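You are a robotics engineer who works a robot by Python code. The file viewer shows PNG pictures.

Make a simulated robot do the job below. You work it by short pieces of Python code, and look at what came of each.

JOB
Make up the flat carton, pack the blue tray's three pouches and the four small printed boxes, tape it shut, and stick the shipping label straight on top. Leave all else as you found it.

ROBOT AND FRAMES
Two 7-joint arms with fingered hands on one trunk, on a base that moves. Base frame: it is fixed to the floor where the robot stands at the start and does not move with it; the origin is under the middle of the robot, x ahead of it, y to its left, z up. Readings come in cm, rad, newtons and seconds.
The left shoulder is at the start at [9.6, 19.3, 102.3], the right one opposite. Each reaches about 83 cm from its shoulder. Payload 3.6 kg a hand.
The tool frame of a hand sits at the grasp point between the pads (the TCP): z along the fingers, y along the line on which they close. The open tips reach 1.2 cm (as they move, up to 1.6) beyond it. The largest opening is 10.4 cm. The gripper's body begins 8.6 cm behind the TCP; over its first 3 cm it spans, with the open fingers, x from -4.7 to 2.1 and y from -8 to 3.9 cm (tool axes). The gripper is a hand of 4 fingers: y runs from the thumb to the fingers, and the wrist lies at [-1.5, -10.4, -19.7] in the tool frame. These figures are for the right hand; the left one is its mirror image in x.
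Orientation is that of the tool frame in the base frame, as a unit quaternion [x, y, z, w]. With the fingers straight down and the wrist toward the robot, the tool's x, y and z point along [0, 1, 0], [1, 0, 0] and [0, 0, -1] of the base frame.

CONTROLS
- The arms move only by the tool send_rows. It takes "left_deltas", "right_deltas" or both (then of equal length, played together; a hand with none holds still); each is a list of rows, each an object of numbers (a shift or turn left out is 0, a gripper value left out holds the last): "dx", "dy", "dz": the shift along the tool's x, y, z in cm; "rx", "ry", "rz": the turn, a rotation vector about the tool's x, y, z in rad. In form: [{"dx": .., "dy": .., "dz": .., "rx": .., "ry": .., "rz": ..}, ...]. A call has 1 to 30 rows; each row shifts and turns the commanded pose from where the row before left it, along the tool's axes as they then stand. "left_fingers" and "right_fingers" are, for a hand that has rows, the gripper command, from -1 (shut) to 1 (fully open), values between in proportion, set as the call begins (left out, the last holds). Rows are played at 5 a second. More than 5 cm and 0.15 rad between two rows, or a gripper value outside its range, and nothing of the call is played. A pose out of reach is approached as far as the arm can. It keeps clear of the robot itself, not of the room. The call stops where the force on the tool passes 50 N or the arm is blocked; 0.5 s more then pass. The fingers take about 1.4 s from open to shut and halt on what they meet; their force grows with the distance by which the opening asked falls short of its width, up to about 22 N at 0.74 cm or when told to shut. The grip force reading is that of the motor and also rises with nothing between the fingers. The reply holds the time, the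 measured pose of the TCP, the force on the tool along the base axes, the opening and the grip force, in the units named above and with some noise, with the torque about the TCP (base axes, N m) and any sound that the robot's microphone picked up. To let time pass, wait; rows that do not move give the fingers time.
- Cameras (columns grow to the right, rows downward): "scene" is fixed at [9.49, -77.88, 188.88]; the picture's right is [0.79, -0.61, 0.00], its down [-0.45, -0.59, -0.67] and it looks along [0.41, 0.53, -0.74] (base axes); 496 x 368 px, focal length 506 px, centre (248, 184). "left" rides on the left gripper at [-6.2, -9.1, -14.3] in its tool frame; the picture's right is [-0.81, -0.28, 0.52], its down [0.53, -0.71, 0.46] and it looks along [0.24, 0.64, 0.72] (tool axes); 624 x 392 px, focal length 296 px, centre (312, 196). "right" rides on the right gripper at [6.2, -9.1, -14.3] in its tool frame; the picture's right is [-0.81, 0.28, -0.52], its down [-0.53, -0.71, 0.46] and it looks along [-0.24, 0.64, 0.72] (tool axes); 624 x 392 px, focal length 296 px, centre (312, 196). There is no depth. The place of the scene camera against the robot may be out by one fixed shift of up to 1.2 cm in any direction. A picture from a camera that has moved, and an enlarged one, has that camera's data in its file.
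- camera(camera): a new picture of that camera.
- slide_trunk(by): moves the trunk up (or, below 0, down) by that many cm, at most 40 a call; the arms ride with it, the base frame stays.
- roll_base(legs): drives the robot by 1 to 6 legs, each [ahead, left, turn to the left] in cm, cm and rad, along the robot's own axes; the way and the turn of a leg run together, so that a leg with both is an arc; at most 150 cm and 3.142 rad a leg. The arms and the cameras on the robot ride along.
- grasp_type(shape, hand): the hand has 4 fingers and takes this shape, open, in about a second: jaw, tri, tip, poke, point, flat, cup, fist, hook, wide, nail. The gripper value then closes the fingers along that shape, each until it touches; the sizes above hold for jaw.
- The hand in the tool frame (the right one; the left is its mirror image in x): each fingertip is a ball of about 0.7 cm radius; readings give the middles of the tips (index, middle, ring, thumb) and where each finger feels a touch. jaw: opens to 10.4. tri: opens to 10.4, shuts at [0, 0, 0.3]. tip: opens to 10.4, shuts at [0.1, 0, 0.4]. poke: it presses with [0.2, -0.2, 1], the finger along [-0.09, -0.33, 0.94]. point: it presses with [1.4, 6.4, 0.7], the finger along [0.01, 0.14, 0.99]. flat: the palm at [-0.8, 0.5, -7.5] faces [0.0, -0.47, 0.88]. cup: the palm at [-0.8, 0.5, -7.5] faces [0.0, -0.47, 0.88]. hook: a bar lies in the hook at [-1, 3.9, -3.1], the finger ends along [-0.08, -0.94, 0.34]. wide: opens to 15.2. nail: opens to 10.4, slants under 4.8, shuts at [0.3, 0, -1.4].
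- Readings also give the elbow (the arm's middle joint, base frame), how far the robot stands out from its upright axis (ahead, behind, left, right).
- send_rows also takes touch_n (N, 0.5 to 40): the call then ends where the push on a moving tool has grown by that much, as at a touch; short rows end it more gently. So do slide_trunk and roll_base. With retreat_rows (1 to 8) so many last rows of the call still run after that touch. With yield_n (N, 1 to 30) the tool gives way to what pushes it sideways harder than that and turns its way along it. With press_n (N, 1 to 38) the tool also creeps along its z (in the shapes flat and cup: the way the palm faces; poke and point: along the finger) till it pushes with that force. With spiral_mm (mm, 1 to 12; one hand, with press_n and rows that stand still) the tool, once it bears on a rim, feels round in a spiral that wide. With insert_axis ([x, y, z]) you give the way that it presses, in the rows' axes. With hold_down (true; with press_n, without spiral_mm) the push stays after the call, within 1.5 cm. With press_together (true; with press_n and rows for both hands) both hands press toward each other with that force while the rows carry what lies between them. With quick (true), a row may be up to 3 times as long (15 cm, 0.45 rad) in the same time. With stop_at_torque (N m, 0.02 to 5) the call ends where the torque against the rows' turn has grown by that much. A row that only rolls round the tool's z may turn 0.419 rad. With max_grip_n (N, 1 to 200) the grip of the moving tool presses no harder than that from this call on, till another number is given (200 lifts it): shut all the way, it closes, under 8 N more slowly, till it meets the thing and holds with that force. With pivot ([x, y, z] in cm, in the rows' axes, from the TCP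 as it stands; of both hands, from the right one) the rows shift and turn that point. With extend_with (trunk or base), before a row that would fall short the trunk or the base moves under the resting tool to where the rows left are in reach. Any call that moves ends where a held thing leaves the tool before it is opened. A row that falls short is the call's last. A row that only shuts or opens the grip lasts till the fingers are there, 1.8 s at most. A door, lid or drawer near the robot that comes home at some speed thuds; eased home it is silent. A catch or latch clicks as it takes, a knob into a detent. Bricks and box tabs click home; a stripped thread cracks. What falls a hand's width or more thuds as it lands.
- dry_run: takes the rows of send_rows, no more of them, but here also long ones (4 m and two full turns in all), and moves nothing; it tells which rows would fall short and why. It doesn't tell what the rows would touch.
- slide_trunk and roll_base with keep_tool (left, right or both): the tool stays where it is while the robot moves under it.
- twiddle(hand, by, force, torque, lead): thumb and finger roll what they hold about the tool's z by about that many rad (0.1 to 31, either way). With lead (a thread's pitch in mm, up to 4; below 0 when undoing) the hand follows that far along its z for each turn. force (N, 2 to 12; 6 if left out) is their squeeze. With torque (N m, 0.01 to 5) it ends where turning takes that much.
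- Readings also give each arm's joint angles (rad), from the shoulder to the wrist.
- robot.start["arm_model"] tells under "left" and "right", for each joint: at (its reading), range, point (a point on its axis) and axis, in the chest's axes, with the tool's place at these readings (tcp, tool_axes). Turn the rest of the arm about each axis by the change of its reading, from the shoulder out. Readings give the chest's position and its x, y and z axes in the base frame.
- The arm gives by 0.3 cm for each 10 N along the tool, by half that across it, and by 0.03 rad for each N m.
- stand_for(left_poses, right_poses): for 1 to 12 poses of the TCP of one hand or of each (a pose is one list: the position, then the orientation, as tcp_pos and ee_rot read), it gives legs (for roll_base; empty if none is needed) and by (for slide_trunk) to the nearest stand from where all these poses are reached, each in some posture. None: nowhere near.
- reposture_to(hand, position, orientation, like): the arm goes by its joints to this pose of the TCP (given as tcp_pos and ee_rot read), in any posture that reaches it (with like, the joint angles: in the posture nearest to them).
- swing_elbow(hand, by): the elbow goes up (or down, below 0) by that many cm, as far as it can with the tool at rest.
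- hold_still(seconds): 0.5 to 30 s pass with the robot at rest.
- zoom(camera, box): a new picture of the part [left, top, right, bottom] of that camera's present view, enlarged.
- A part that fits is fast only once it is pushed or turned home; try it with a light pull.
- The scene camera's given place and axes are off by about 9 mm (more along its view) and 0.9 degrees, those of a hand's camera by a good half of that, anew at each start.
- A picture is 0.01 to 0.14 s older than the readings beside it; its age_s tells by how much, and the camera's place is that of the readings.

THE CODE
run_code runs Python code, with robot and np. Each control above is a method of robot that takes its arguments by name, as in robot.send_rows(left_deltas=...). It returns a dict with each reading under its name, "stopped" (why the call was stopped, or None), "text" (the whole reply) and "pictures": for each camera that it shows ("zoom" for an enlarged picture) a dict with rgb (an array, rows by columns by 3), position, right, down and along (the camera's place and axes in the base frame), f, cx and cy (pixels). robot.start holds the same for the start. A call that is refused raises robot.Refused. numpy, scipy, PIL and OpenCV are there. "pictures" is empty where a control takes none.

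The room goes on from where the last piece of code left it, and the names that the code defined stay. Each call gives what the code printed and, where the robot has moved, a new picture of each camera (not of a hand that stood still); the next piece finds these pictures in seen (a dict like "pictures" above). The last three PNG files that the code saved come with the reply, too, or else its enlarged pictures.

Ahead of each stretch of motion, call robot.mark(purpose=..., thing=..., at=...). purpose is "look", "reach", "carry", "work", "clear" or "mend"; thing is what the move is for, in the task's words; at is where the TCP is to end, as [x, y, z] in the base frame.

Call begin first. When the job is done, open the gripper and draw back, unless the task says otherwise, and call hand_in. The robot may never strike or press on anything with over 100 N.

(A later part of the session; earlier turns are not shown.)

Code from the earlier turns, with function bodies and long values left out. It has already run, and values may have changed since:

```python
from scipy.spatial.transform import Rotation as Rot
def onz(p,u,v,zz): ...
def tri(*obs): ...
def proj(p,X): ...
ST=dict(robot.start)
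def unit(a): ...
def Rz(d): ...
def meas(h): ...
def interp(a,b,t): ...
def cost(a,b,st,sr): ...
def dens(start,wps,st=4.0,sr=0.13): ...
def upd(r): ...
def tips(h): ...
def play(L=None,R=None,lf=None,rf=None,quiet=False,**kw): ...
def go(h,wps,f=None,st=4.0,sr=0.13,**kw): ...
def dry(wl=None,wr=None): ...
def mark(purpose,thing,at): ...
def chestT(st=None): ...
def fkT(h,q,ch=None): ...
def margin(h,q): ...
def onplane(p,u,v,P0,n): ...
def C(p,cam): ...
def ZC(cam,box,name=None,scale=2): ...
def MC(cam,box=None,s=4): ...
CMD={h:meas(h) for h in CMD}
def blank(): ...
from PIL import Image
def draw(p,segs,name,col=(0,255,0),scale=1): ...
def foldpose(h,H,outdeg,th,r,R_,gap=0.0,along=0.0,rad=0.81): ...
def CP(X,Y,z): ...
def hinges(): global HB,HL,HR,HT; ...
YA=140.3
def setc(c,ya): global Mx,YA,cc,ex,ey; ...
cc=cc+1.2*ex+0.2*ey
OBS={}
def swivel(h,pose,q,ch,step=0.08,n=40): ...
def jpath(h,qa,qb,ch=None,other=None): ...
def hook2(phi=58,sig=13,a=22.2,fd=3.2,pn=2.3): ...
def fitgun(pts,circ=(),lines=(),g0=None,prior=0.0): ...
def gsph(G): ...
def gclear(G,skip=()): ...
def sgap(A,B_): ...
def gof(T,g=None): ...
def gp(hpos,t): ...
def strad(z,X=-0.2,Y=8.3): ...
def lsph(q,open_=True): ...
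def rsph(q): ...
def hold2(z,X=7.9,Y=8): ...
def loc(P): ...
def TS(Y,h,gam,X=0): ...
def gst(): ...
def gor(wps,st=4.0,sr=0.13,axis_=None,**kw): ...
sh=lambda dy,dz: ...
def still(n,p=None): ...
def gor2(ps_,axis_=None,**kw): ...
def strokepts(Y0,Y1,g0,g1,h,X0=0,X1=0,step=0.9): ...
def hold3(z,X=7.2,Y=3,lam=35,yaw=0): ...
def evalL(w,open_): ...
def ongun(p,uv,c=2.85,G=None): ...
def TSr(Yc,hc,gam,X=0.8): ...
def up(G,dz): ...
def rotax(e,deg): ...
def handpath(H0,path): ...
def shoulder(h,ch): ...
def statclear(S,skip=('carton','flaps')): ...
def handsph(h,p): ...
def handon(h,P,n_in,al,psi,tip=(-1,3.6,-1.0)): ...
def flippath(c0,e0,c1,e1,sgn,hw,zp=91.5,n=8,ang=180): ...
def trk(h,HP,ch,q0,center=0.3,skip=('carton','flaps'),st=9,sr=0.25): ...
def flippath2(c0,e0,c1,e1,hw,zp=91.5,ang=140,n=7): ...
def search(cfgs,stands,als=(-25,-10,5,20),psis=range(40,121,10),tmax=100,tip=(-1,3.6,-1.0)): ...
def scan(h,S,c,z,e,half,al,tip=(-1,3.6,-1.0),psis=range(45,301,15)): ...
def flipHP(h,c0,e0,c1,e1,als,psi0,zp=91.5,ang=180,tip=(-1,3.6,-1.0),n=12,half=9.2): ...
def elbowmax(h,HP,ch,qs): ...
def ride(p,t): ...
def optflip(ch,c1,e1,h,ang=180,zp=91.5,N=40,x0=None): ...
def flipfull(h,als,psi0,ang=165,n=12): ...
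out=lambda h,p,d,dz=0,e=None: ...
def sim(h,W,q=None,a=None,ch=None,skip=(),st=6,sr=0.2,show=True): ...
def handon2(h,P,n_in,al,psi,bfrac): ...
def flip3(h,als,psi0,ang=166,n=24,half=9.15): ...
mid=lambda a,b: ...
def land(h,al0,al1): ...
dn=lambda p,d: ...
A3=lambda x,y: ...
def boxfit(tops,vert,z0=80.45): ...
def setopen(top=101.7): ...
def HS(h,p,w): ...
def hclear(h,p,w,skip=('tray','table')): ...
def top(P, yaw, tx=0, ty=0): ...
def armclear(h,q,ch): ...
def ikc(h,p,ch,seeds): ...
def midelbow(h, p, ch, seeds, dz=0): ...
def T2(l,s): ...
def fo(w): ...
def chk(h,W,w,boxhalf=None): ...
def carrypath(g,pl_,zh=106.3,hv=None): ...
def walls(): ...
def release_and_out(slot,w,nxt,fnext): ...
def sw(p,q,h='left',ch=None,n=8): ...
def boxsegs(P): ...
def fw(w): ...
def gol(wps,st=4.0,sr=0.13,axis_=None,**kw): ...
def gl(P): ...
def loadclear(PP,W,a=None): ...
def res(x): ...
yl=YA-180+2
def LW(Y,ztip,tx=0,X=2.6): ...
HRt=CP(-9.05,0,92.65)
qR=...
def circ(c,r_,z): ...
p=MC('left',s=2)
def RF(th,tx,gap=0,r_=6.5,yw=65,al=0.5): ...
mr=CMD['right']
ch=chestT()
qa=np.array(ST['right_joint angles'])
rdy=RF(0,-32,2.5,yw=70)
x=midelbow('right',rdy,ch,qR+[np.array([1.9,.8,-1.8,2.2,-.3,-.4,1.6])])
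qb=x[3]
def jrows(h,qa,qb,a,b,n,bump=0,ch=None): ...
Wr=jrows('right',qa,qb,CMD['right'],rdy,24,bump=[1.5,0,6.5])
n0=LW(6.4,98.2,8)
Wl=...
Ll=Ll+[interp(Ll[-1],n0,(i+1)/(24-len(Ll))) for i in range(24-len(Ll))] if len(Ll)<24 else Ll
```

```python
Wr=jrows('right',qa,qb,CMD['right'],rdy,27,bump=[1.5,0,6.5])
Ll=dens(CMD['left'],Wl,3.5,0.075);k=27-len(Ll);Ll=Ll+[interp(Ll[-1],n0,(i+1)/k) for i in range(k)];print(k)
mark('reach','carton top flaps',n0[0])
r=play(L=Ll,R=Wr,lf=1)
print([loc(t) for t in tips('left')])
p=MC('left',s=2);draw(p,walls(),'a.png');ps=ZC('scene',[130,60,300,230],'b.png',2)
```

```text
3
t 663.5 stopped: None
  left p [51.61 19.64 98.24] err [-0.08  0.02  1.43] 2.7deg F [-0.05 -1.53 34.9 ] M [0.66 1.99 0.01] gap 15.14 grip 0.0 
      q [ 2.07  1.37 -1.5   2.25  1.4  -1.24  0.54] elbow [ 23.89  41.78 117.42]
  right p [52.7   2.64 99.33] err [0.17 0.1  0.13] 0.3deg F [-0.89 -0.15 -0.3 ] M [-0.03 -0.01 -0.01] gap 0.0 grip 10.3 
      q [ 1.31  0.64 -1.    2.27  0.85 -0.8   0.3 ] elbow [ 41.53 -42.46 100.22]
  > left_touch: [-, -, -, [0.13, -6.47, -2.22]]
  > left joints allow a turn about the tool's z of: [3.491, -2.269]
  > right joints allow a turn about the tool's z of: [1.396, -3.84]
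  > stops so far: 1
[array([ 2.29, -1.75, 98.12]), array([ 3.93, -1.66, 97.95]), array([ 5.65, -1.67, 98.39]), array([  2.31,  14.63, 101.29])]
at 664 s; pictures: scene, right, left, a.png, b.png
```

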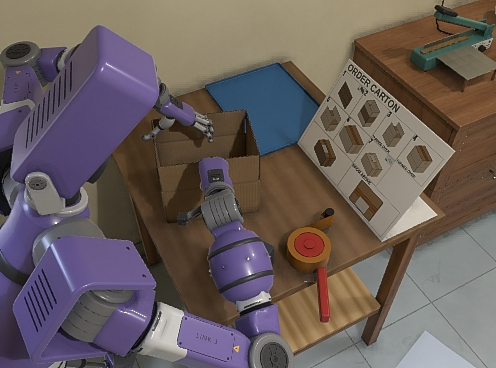

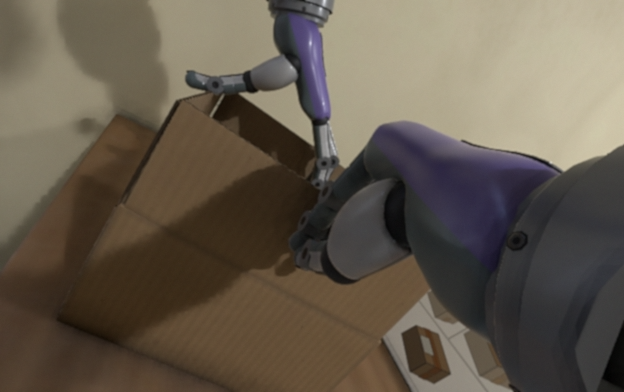

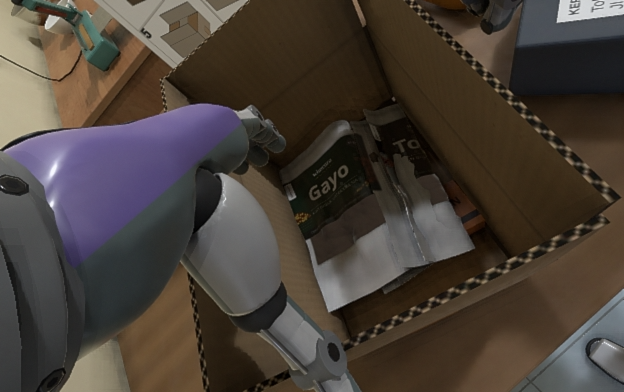

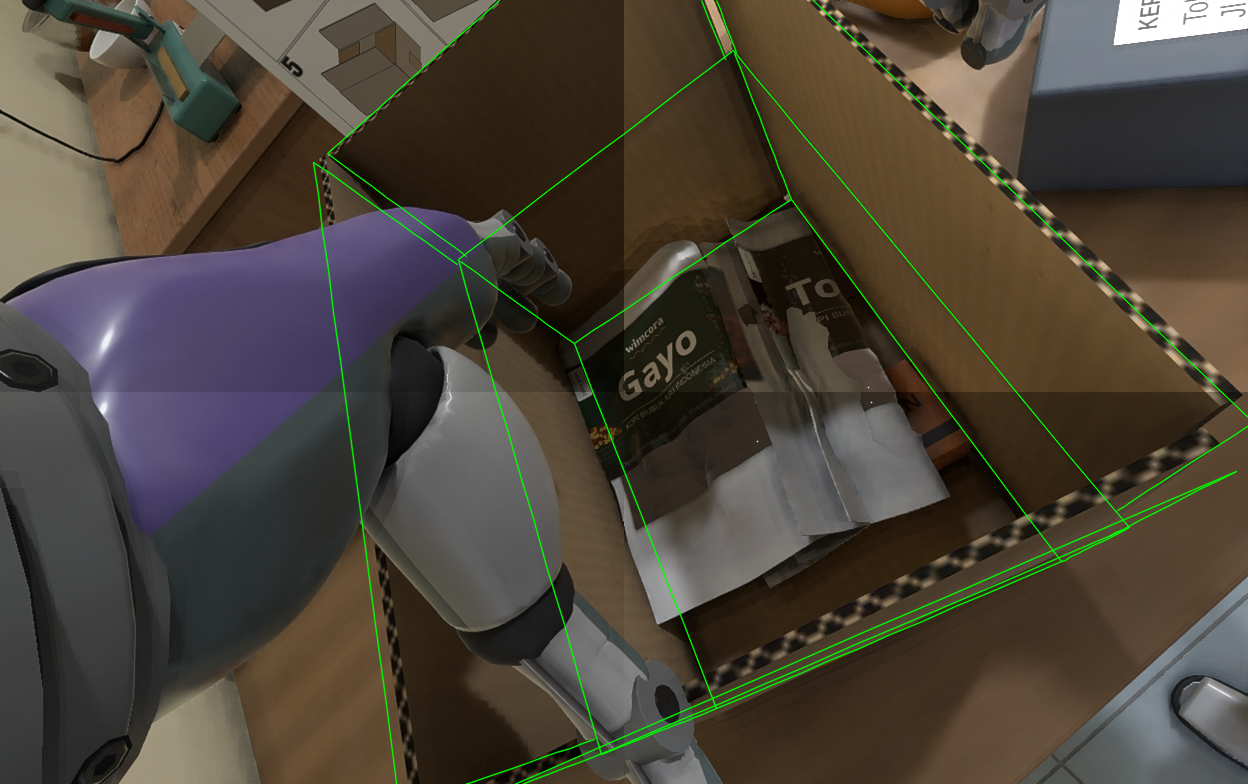

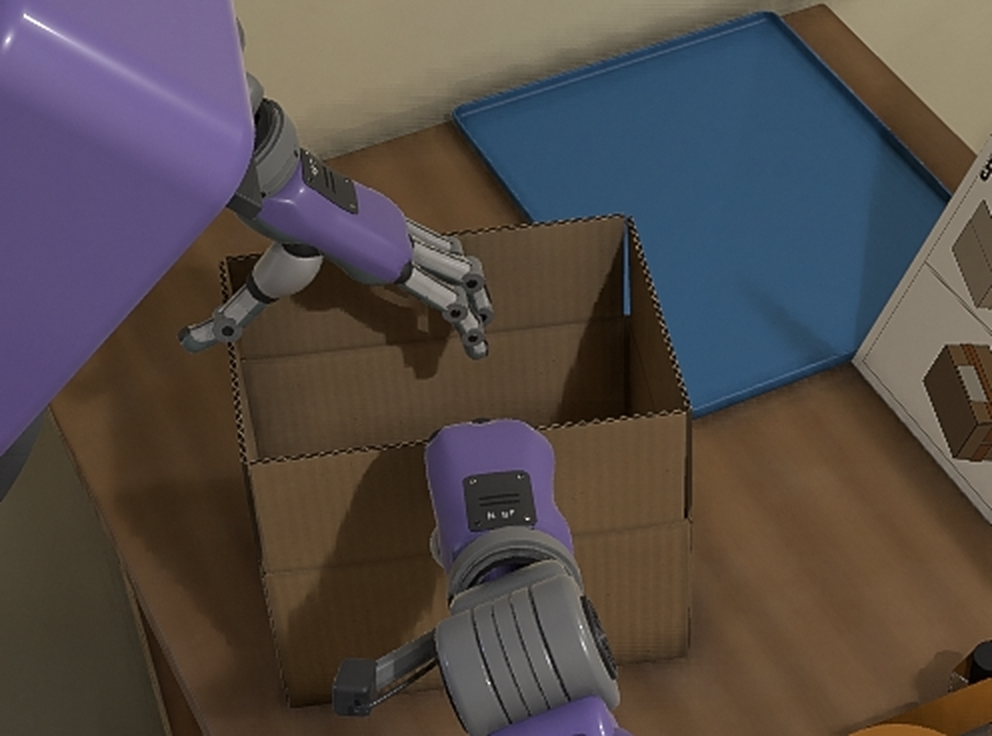

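```python
import inspect
r=upd(robot.camera(camera='scene'))
print([k for k in r.keys()])
print(meas('left'), CMD['left'][0], loc(meas('left')[0]))
print([loc(t) for t in tips('left')])
```

```text
['stopped', 'text', 'taken', 'pictures']
(array([51.61, 19.64, 98.24]), array([[ 0.29,  0.94, -0.18],
       [ 0.96, -0.28,  0.05],
       [ 0.  , -0.19, -0.98]])) [51.68 19.62 96.81] [ 2.59  6.67 98.24]
[array([ 2.29, -1.75, 98.12]), array([ 3.93, -1.66, 97.95]), array([ 5.65, -1.67, 98.39]), array([  2.31,  14.63, 101.29])]
at 664 s; pictures: none, as the robot has not moved
```

```python
ps={c:robot.camera(camera=c)['pictures'][c] for c in ('scene','left','right')}
Image.fromarray(ps['left']['rgb']).resize((1248,784),Image.LANCZOS).save('l.png')
Image.fromarray(ps['right']['rgb']).resize((1248,784),Image.LANCZOS).save('r.png')
p=C(dict(ps['scene']),'scene')
print(proj(p,CP(0,0,95)))
u,v=proj(p,CP(0,0,95))[:2]
pz=ZC('scene',[int(u-70),int(v-60),int(u+70),int(v+50)],'s.png')
```

```text
[205.27 155.2 ]
at 664 s; pictures: l.png, r.png, s.png
```

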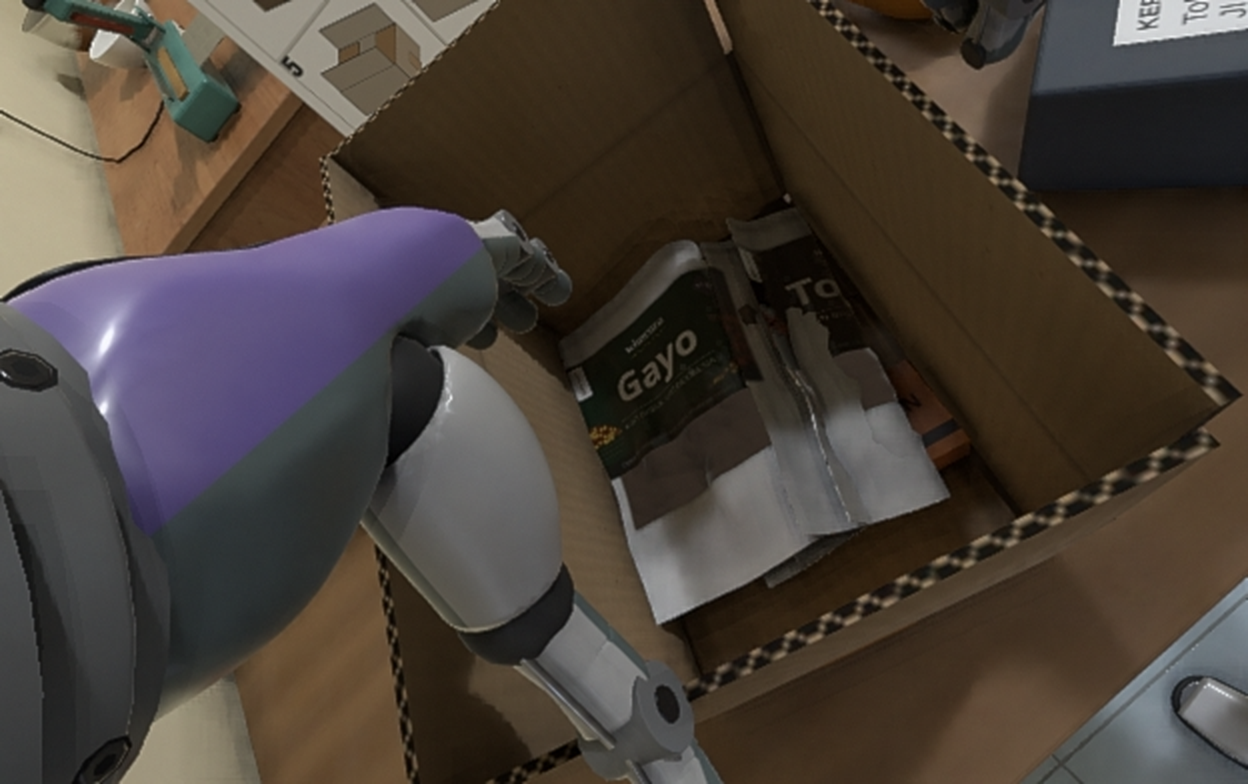

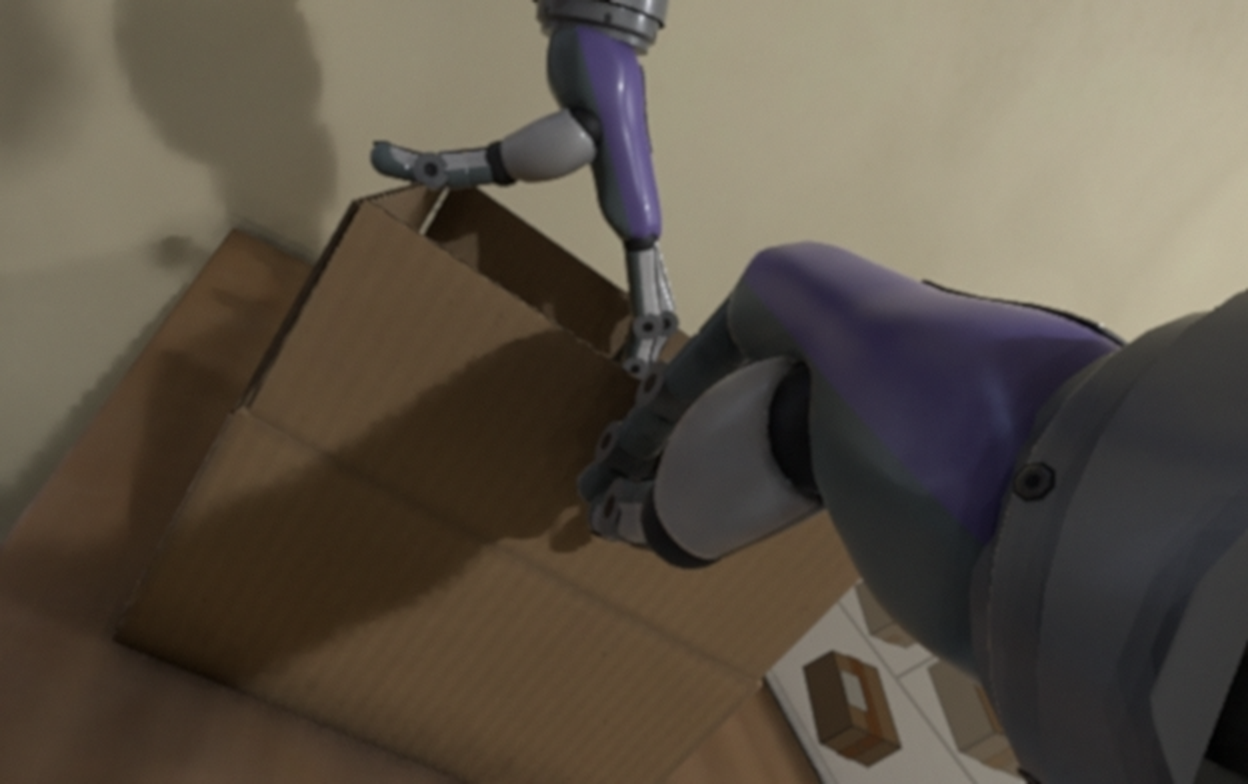

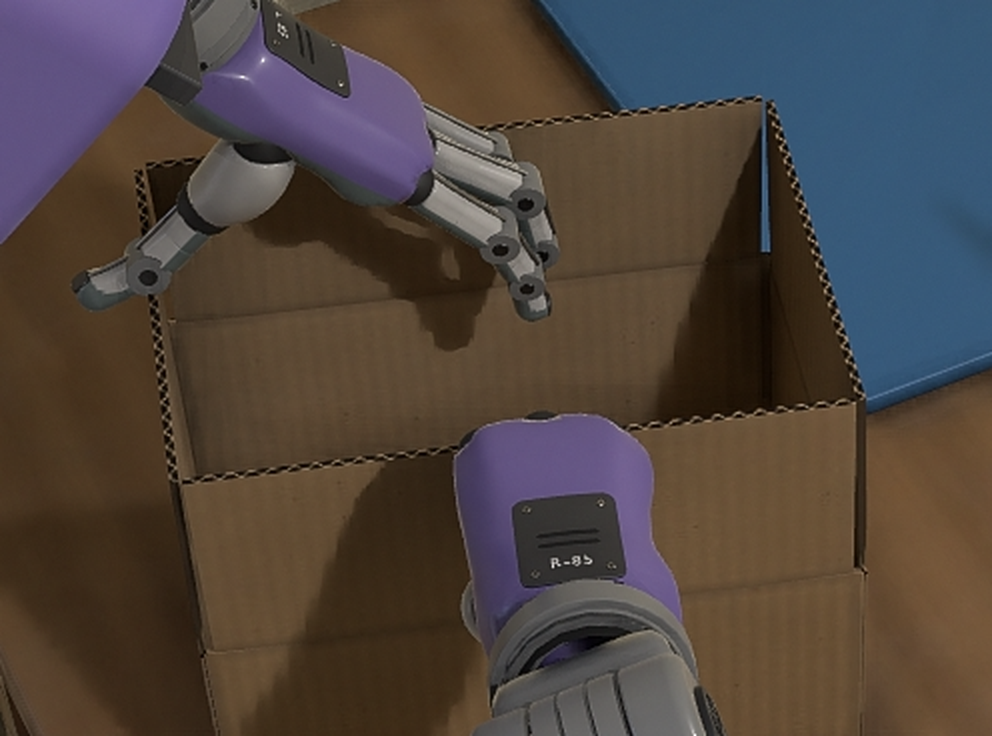

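```python
print(ST['left_fingertips'], yl, YA)
THB=np.array([0,-8.3,-1.4])
def LT(Y,z,tx,X=2.6):
    R_=top((0,0,0),yl,tx,0)[1]; return (CP(X,Y,z)-R_@THB,R_)
def TH(th,r,tx,gap=0,Yh=12.85):
    t=np.radians(th);return LT(Yh-r*np.sin(t)+(0.95+gap)*np.cos(t),92.3+r*np.cos(t)+(0.95+gap)*np.sin(t),tx)
W1=[LT(14.7,101.75,6),LT(14.6,101.0,-8)]
W2=[LT(13.7,100.6,-10),TH(15,8.2,-10,0.1),TH(30,7.8,-10),TH(45,7.4,-10),TH(60,7,-8),TH(75,6.4,-6),TH(90,5.8,-4),TH(105,5.2,-2),TH(120,4.9,0)]
for w in W1+W2: print(loc(w[0]), 'finger',loc(w[0]+w[1]@np.array([-0.6,8.3,-1.4])),'joint',loc(w[0]+w[1]@np.array([0.13,-6.47,-2.22])))
dry(W1+W2)
print(list(OBS))
sim('left',W1+W2,skip=('carton','flaps'))
blank()
```

```text
[[-0.58, 8.28, -1.44], [1.06, 8.28, -1.26], [2.78, 8.27, -1.71], [-0.01, -8.39, -1.52]] -16.69999999999999 161.3
[ 2.88  6.6  99.49] finger [  2.58  -1.82 100.01] joint [  2.8   12.8  102.37]
[  2.89   6.19 100.77] finger [  2.57  -1.85 103.31] joint [  2.79  12.91 102.07]
[  2.89   5.29 100.66] finger [  2.57  -2.66 103.48] joint [  2.79  12.05 101.73]
[  2.89   3.33 100.55] finger [  2.57  -4.62 103.37] joint [  2.79  10.09 101.62]
[ 2.89  1.36 99.59] finger [  2.57  -6.59 102.41] joint [  2.79   8.12 100.66]
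[ 2.89 -0.12 98.27] finger [  2.57  -8.07 101.09] joint [ 2.79  6.63 99.33]
[ 2.89 -1.15 96.39] finger [ 2.57 -9.19 98.93] joint [ 2.79  5.57 97.69]
[ 2.89 -1.48 94.35] finger [ 2.58 -9.61 96.61] joint [ 2.79  5.19 95.88]
[ 2.89 -1.32 92.43] finger [ 2.58 -9.52 94.41] joint [ 2.79  5.29 94.2 ]
[ 2.89 -0.76 90.76] finger [ 2.58 -9.02 92.45] joint [ 2.79  5.79 92.76]
[ 2.89 -0.16 89.27] finger [ 2.58 -8.48 90.67] joint [ 2.79  6.31 91.49]
every row is in reach
left fingertips at the last pose, as now bent (base frame): [[67.5, 3.5, 90.5], [68.3, 5.1, 90.4], [69.0, 6.5, 90.8], [52.8, 11.5, 90.6]]
['table', 'wall', 'printer', 'label', 'card', 'tray', 'gun', 'wL', 'wR', 'wN', 'wF']
  l [ 2.   1.4 -1.4  2.3  1.4 -1.2  0.5] e0.00 m0.23 (5.8, 'wL', 12) elb [ 22.  42. 117.] 42
  l [ 1.8  1.6 -1.2  2.4  1.2 -0.9  0.6] e0.00 m0.11 (6.1, 'wN', 12) elb [ 17.  42. 117.] 42
  l [ 1.7  1.6 -1.2  2.4  1.2 -0.9  0.6] e0.00 m0.11 (6.2, 'wN', 12) elb [ 17.  42. 117.] 42
  l [ 1.7  1.5 -1.1  2.4  1.2 -0.9  0.6] e0.00 m0.16 (6.3, 'wL', 12) elb [ 20.  42. 116.] 42
  l [ 1.6  1.4 -1.1  2.3  1.1 -0.9  0.6] e0.00 m0.21 (5.4, 'wL', 12) elb [ 22.  42. 115.] 42
  l [ 1.6  1.4 -1.1  2.3  1.1 -0.9  0.6] e0.00 m0.26 (4.3, 'wL', 12) elb [ 23.  42. 114.] 42
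  l [ 1.6  1.3 -1.1  2.2  1.  -1.   0.6] e0.00 m0.31 (3.0, 'wL', 12) elb [ 25.  41. 113.] 41
  l [ 1.5  1.3 -1.1  2.2  1.  -1.   0.6] e0.00 m0.35 (1.8, 'wL', 12) elb [ 26.  41. 112.] 41
  l [ 1.5  1.2 -1.1  2.1  1.  -1.   0.6] e0.00 m0.37 (1.2, 'wL', 12) elb [ 26.  40. 112.] 41
  l [ 1.5  1.2 -1.1  2.1  1.  -1.   0.6] e0.00 m0.39 (1.2, 'wL', 12) elb [ 26.  40. 111.] 41
  l [ 1.4  1.2 -1.1  2.1  1.  -1.   0.6] e0.00 m0.40 (0.9, 'wL', 11) elb [ 26.  40. 111.] 41
at 664 s; pictures: scene, x.png
```

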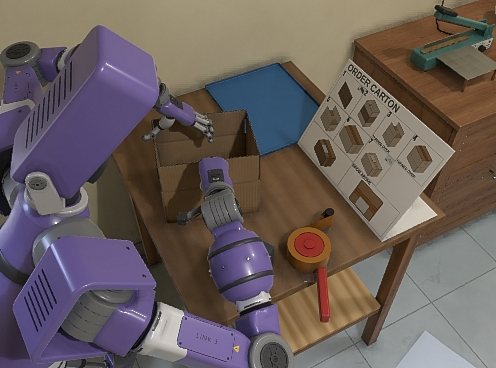

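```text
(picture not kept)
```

```python
def LT(Y,z,tx,X=2.0):
    R_=top((0,0,0),yl,tx,0)[1]; return (CP(X,Y,z)-R_@THB,R_)
W1=[LT(14.7,101.75,6,2.3),LT(14.7,101.1,-8)]
W2=[LT(13.7,100.6,-10),TH(15,8.2,-10,0.1),TH(30,7.8,-10),TH(45,7.4,-10),TH(60,7,-8),TH(75,6.4,-6),TH(90,5.8,-4),TH(105,5.2,-2),TH(120,4.9,0)]
mark('work','near top flap of the carton',W2[-1][0])
r=go('left',W1,st=1.5,sr=0.08)
if not r['stopped'] and np.linalg.norm(ST['left_force'])<6:
    r=go('left',W2[:5],st=1.5,touch_n=12)
print([loc(t) for t in tips('left')])
```

```text
t 665.3 stopped: None
  left p [ 51.87  19.25 100.9 ] err [-0.01  0.01  0.03] 0.2deg F [ 0.03 -0.2  -0.3 ] M [ 0.02  0.   -0.02] gap 15.13 grip 0.0 
      q [ 2.03  1.58 -1.47  2.43  1.22 -0.94  0.61] elbow [ 16.94  42.33 117.67]
  > left joints allow a turn about the tool's z of: [3.665, -0.175]
  > stops so far: 1
t 667.6 stopped: stopped in row 5 (left hand): the force on the tool changed by as much as was asked; the commanded pose now lies on the row's line, as far along as the tool got
  left p [ 54.98  18.12 100.57] err [-3.94  1.26  4.18] 1.3deg F [-0.15  0.28  5.3 ] M [0.07 0.3  0.01] gap 15.16 grip 0.0 
      q [ 2.    1.48 -1.47  2.35  1.15 -0.92  0.65] elbow [ 20.67  42.27 117.27]
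  > left_touch: [-, -, -, [0.11, -6.57, -2.02]]
  > left joints allow a turn about the tool's z of: [3.665, -2.094]
  > stops so far: 1
  > stopped in row 5 (left hand): the force on the tool changed by as much as was asked; the commanded pose now lies on the row's line, as far along as the tool got
[array([  1.92,  -4.96, 103.33]), array([  3.56,  -4.94, 103.15]), array([  5.27,  -4.8 , 103.58]), array([  1.93,  11.54, 100.77])]
at 668 s; pictures: scene, left
```

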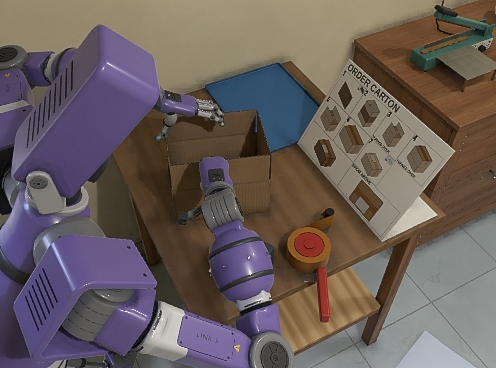

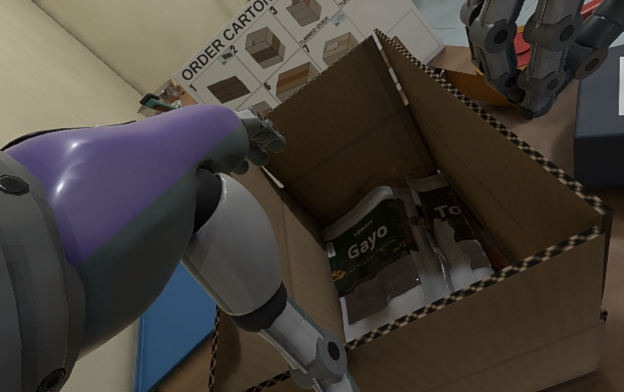

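```python
pz=ZC('scene',[150,95,290,205],'s.png')
pr=ZC('right',[100,20,420,330],'r.png')
pl=ZC('left',[180,200,480,392],'l.png')
```

```text
at 669 s; pictures: s.png, r.png, l.png
```

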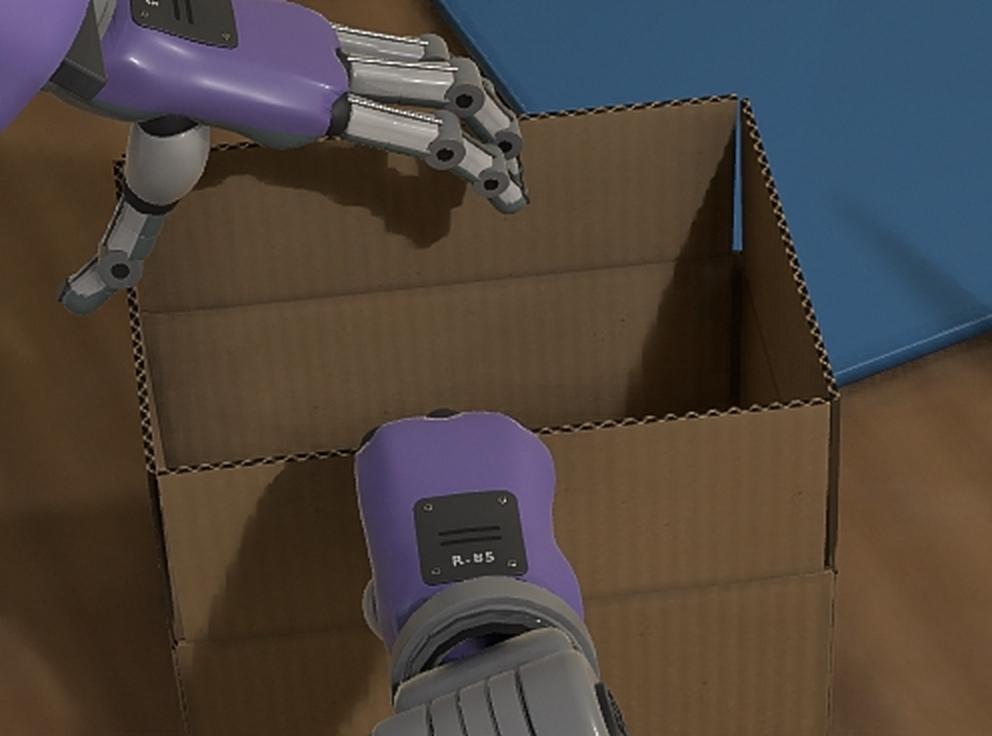

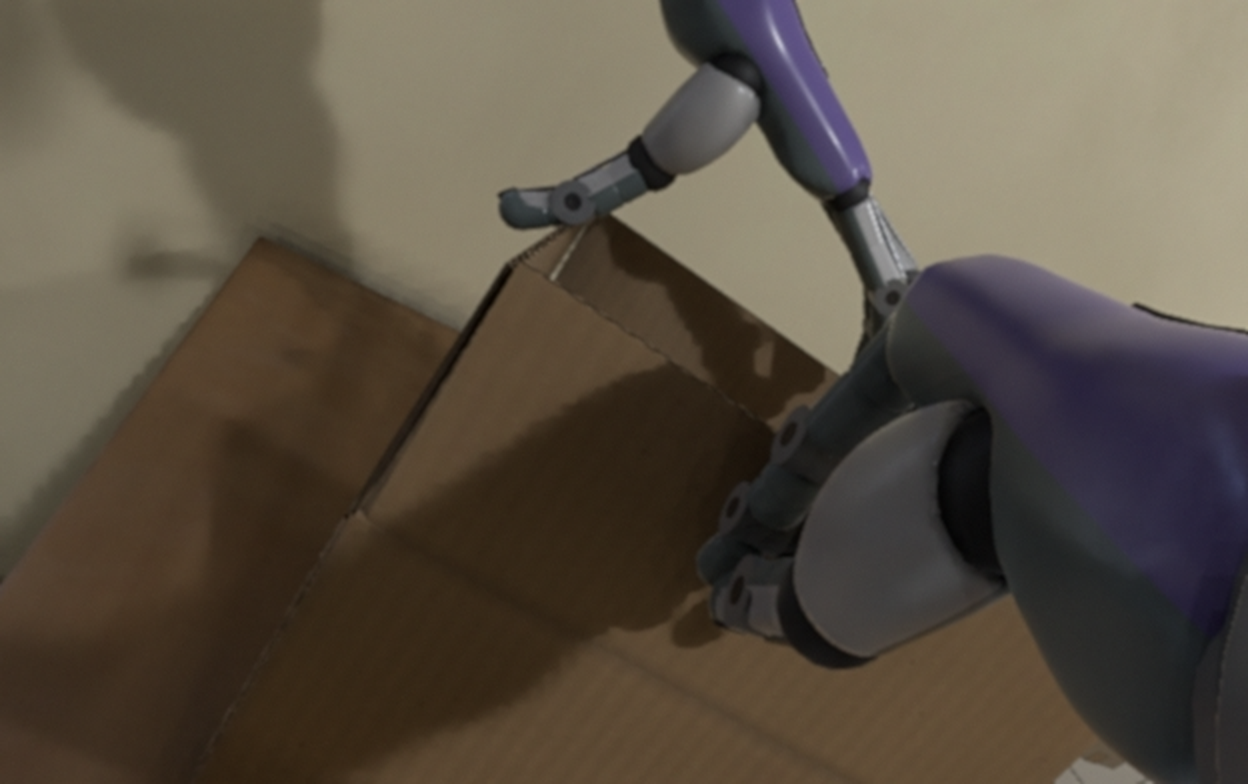

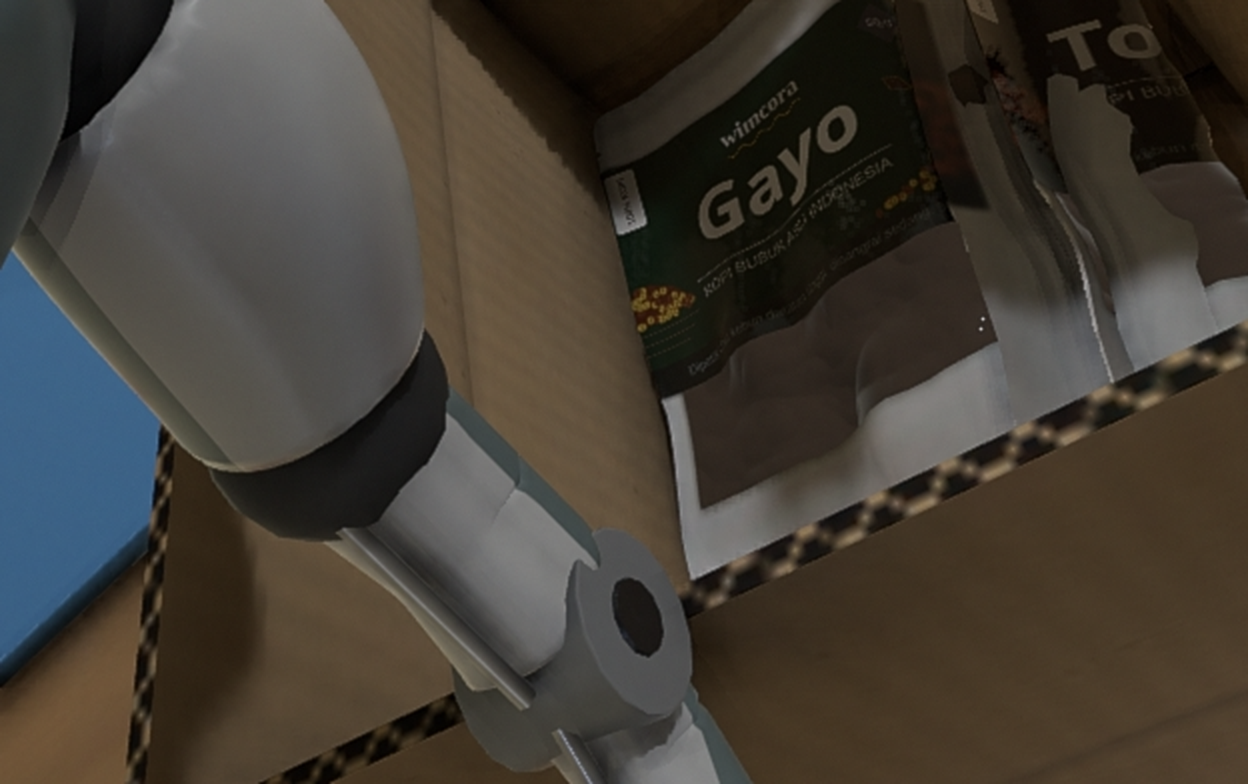

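```python
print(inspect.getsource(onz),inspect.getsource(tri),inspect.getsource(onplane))
for n,uv,z in [('Lflap far',(737,97),101.7),('Fflap left',(745,97),101.35),('Fflap right',(835,396),101.35),('Rflap far',(829,402),101.7),('Rflap near',(160,472),101.7),('Nflap right',(152,470),101.35),('Nflap left',(119,161),101.35),('Rhinge near',(180,645),92.65),('Rhinge far',(828,571),92.65),('Lhinge near',(145,313),92.65),('Lhinge far',(735,256),92.65)]:
    print(n,loc(onz(pz,*uv,z)) if onz.__code__.co_argcount==4 else loc(onz(pz,uv,z)))
pl2=ZC('left',[520,130,624,300],'l.png')
pl3=ZC('left',[320,0,480,130],'l3.png')
pr2=ZC('right',[215,60,295,130],'r.png')
```

```text
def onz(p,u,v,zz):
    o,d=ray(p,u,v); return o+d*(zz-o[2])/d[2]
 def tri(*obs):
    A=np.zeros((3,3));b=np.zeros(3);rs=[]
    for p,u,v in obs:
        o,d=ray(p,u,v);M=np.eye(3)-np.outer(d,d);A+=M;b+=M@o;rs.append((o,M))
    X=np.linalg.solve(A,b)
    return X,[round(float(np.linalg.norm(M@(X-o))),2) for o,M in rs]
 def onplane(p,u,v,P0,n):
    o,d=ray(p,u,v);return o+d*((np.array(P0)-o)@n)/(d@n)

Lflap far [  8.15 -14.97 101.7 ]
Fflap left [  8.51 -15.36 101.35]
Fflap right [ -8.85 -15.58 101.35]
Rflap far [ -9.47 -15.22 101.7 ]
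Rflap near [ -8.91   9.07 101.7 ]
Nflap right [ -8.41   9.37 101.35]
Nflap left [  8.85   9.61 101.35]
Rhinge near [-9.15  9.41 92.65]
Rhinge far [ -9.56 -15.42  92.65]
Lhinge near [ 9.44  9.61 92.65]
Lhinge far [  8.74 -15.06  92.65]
at 669 s; pictures: l.png, l3.png, r.png
```

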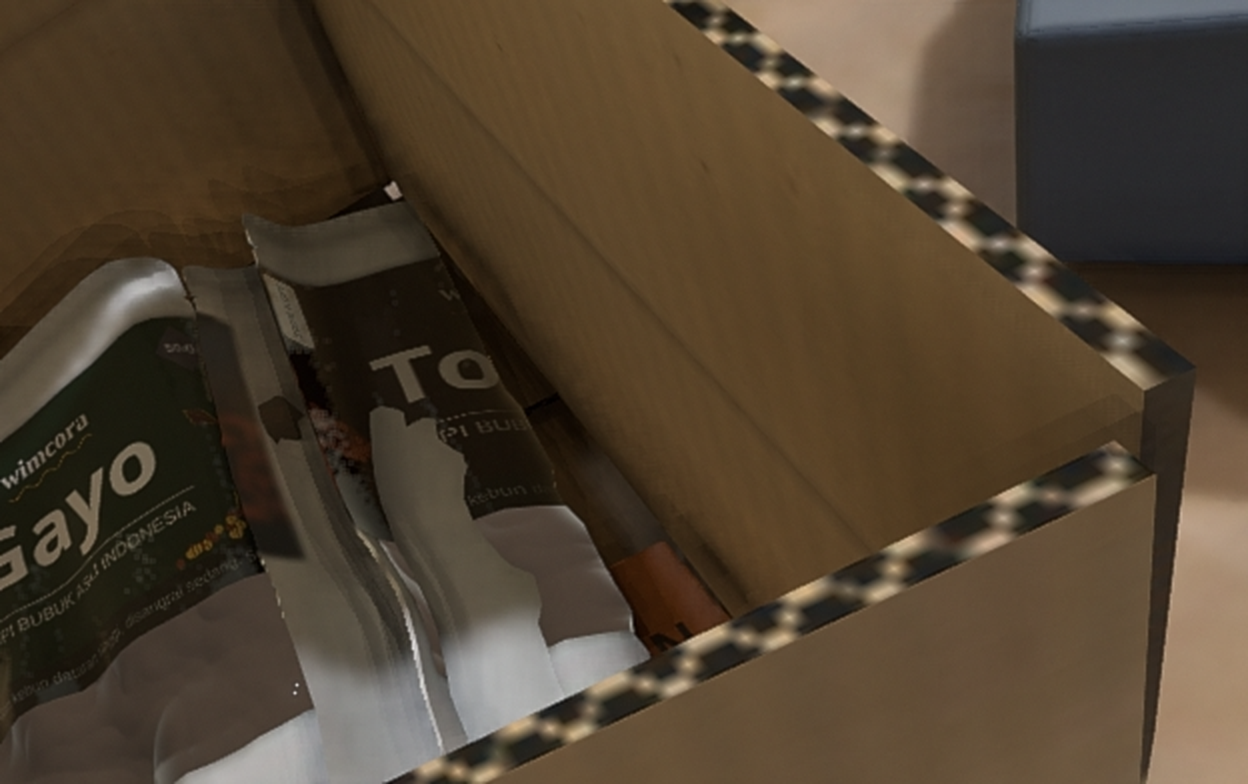

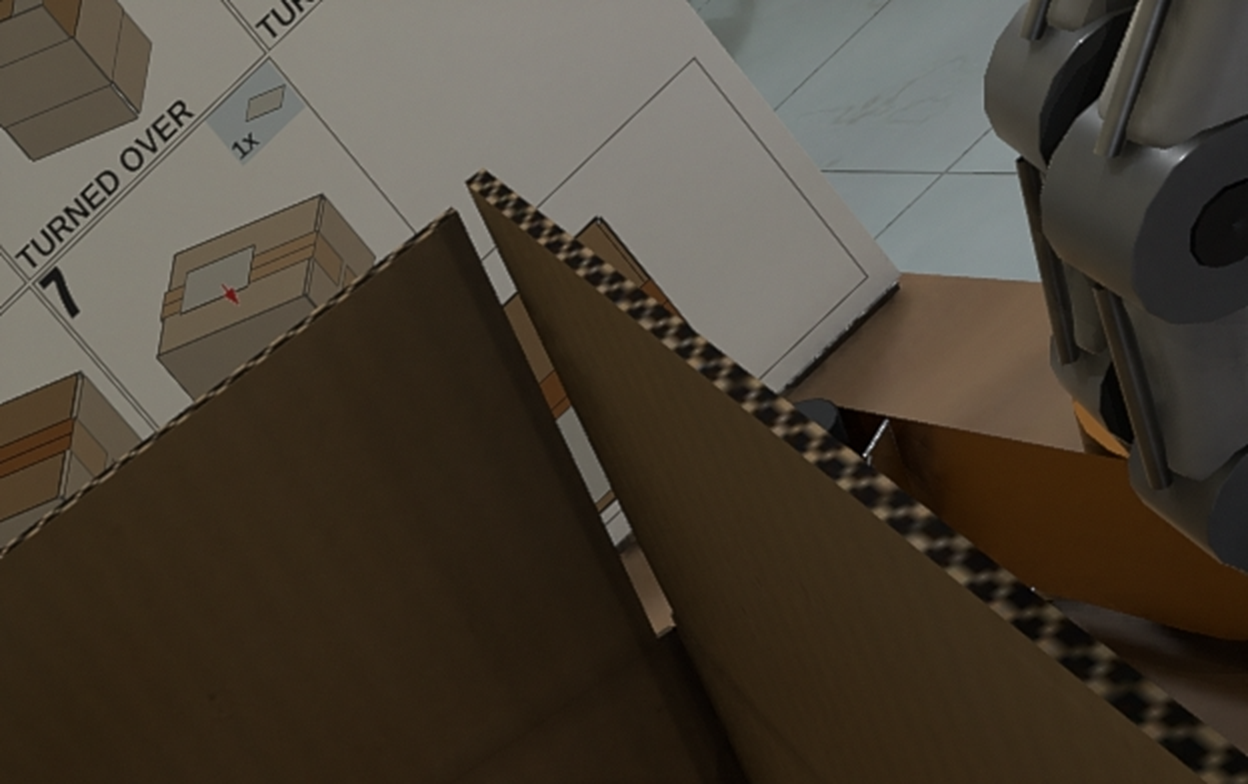

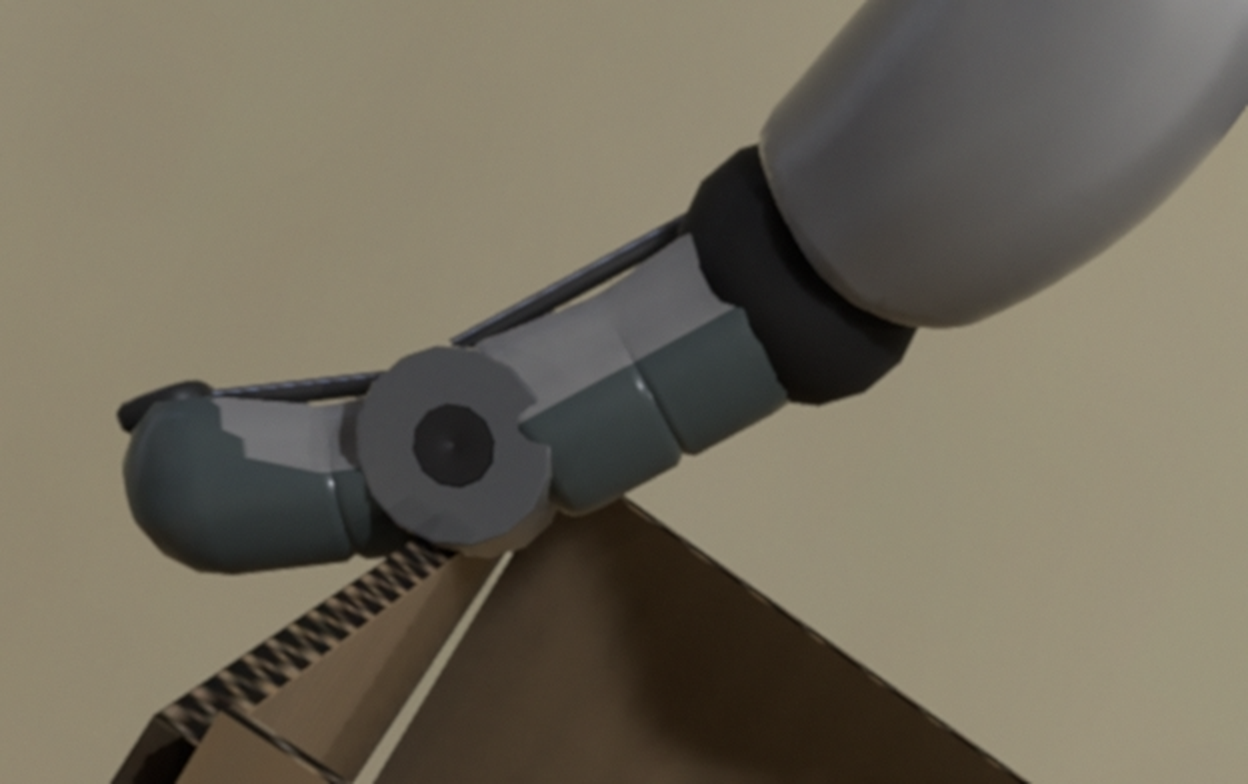

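```python
p_,R_=meas('left');ct=p_+R_@np.array([0.11,-6.57,-2.02])
cnew=CP(-0.13,-2.87,0);setc(cnew,160.0);print(cc,'contact',loc(ct))
for n,pp,uv,z in [('Nflap right outer',pl2,(1154,475),101.35),('Nflap right inner',pl2,(1115,443),101.35),('Rflap near inner',pl2,(1143,390),101.7),('Rflap near outer',pl2,(1195,368),101.7),('Rflap far inner',pl3,(466,182),101.7),('Fflap right',pl3,(455,211),101.35)]:
    print(n,loc(onz(pp,*uv,z)))
for n,uv,z in [('Lflap far',(737,97),101.7),('Fflap left',(745,97),101.35),('Fflap right',(835,396),101.35),('Rflap far',(829,402),101.7),('Rflap near',(160,472),101.7),('Nflap right',(152,470),101.35),('Nflap left',(119,161),101.35)]:
    print(n,loc(onz(pz,*uv,z)))
print([loc(t) for t in tips('left')],[loc(t) for t in tips('right')])
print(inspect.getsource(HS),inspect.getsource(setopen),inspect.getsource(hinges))
```

```text
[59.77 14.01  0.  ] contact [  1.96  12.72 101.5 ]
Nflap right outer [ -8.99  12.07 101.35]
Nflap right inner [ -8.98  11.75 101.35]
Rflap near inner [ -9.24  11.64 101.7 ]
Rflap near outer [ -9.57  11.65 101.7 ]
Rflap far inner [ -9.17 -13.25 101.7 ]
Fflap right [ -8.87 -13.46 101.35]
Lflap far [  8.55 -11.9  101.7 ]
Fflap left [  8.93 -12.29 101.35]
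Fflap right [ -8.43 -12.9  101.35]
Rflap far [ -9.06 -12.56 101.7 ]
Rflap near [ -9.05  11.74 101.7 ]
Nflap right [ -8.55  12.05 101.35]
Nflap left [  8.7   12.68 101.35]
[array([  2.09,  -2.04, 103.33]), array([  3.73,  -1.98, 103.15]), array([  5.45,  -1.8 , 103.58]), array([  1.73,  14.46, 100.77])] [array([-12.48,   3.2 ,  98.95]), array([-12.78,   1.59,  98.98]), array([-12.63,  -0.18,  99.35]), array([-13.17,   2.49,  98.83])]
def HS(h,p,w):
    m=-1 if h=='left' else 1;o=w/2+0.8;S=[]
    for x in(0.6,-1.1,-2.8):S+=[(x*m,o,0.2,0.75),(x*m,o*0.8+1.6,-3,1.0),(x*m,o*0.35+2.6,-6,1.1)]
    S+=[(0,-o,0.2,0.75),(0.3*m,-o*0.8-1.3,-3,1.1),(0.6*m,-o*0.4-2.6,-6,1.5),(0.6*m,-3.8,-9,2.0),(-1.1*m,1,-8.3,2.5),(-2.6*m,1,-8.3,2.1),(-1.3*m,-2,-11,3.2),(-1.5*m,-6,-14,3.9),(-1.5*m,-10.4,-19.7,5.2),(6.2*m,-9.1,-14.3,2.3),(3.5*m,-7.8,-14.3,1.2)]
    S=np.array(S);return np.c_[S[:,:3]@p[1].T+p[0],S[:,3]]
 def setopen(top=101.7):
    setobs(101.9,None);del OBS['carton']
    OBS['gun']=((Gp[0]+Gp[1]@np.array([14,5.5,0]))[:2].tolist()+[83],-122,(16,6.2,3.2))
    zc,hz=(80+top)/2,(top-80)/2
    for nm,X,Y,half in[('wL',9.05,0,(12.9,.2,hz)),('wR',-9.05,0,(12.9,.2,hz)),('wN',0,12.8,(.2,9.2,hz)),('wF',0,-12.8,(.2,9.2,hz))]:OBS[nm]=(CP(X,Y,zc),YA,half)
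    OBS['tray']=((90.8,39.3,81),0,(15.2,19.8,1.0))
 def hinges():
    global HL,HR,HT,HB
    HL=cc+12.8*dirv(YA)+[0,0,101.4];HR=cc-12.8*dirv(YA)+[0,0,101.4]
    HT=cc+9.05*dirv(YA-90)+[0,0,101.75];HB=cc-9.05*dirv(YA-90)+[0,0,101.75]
at 669 s; pictures: none, as the robot has not moved
```

```python
yl=YA-180
def LT2(X,Y,z,tx,dy):
    R_=top((0,0,0),yl+dy,tx,0)[1]; return (CP(X,Y,z)-R_@THB,R_)
RING=np.array([2.78,8.27,-1.71]);IDX=np.array([-0.58,8.28,-1.44])
def showL(W):
    for w in W: print('tcp',loc(w[0]),'ring',loc(w[0]+w[1]@RING),'idx',loc(w[0]+w[1]@IDX),'thumb',loc(w[0]+w[1]@THB),'joint',loc(w[0]+w[1]@np.array([0.11,-6.57,-2.02])))
A=[LT2(1.7,15.2,100.9,-3,6),LT2(1.7,15.3,100.75,4,9),LT2(1.7,15.2,100.6,3,17)]
A2=[LT2(1.7,14.4,100.5,2,17),LT2(1.7,12.6,100.45,2,17)]
showL([CMD['left']]+A+A2);setopen()
dry(A+A2);sim('left',A+A2,skip=('wL','wN'));blank()
```

```text
tcp [  2.22   5.91 100.57] ring [  5.45  -1.8  103.58] idx [  2.09  -2.04 103.33] thumb [  1.76  14.32 100.61] joint [  1.96  12.72 101.5 ]
tcp [ 2.57  6.88 99.94] ring [  6.19  -0.95 102.08] idx [  2.85  -1.33 101.81] thumb [  1.7  15.2 100.9] joint [  1.99  13.53 101.61]
tcp [ 2.98  7.22 98.77] ring [ 7.03 -0.61 99.9 ] idx [ 3.71 -1.13 99.63] thumb [  1.7   15.3  100.75] joint [  2.09  13.57 101.25]
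tcp [ 4.1   7.34 98.77] ring [  9.2    0.17 100.04] idx [ 5.99 -0.81 99.77] thumb [  1.7  15.2 100.6] joint [  2.32  13.55 101.13]
tcp [ 4.11  6.51 98.81] ring [  9.2   -0.63 100.23] idx [ 5.99 -1.62 99.96] thumb [  1.7  14.4 100.5] joint [  2.32  12.76 101.06]
tcp [ 4.11  4.71 98.76] ring [  9.2   -2.43 100.18] idx [ 5.99 -3.42 99.91] thumb [  1.7   12.6  100.45] joint [  2.32  10.96 101.01]
every row is in reach
left fingertips at the last pose, as now bent (base frame): [[67.3, 7.4, 99.7], [67.7, 9.1, 99.6], [68.0, 10.7, 100.0], [51.1, 11.6, 100.2]]
  l [ 1.9  1.4 -1.3  2.3  1.2 -1.1  0.7] e0.00 m0.18 (10.8, 'wR', 13) elb [ 22.  42. 117.] 42
  l [ 1.9  1.4 -1.3  2.3  1.3 -1.2  0.7] e0.00 m0.24 (10.5, 'wR', 13) elb [ 24.  42. 116.] 42
  l [ 1.8  1.4 -1.2  2.3  1.2 -1.3  0.8] e0.00 m0.23 (10.4, 'wR', 13) elb [ 24.  42. 116.] 42
  l [ 1.8  1.3 -1.2  2.3  1.1 -1.3  0.8] e0.00 m0.24 (10.3, 'wR', 13) elb [ 24.  42. 116.] 42
  l [ 1.8  1.3 -1.2  2.2  1.1 -1.3  0.8] e0.00 m0.29 (10.2, 'wR', 13) elb [ 26.  41. 115.] 41
at 669 s; pictures: scene, x.png
```

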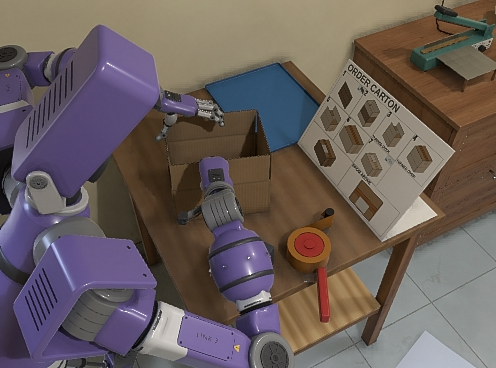

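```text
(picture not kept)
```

```python
mark('mend','near top flap, caught on the left flap',A2[-1][0])
r=go('left',A,st=1.5,sr=0.08)
if not r['stopped']:
    r=go('left',A2,st=1.0,touch_n=6)
pz=ZC('scene',[150,95,290,205],'s.png')
```

```text
t 670.3 stopped: None
  left p [54.36 20.18 99.08] err [ 0.08 -0.2   0.31] 0.6deg F [-2.06 -3.39 14.7 ] M [ 0.16  0.81 -0.14] gap 15.17 grip 0.0 
      q [ 2.02  1.36 -1.45  2.28  1.2  -1.23  0.84] elbow [ 23.99  41.67 116.9 ]
  > left_touch: [-, -, [3.29, 8.24, -3.29], [0.06, -6.49, -2.1]]
  > left joints allow a turn about the tool's z of: [3.665, -2.094]
  > stops so far: 1
t 672.0 stopped: None
  left p [56.6  19.24 99.16] err [-0.15 -0.25  0.4 ] 0.5deg F [-1.71 -1.91 11.7 ] M [ 0.09  0.72 -0.02] gap 15.17 grip 0.2 
      q [ 2.01  1.29 -1.44  2.22  1.16 -1.23  0.87] elbow [ 25.81  40.96 117.  ]
  > left_touch: [-, -, [3.39, 8.52, -1.81], [0.18, -6.52, -2.0]]
  > left joints allow a turn about the tool's z of: [3.665, -2.443]
  > stops so far: 1
at 672 s; pictures: scene, left, s.png
```

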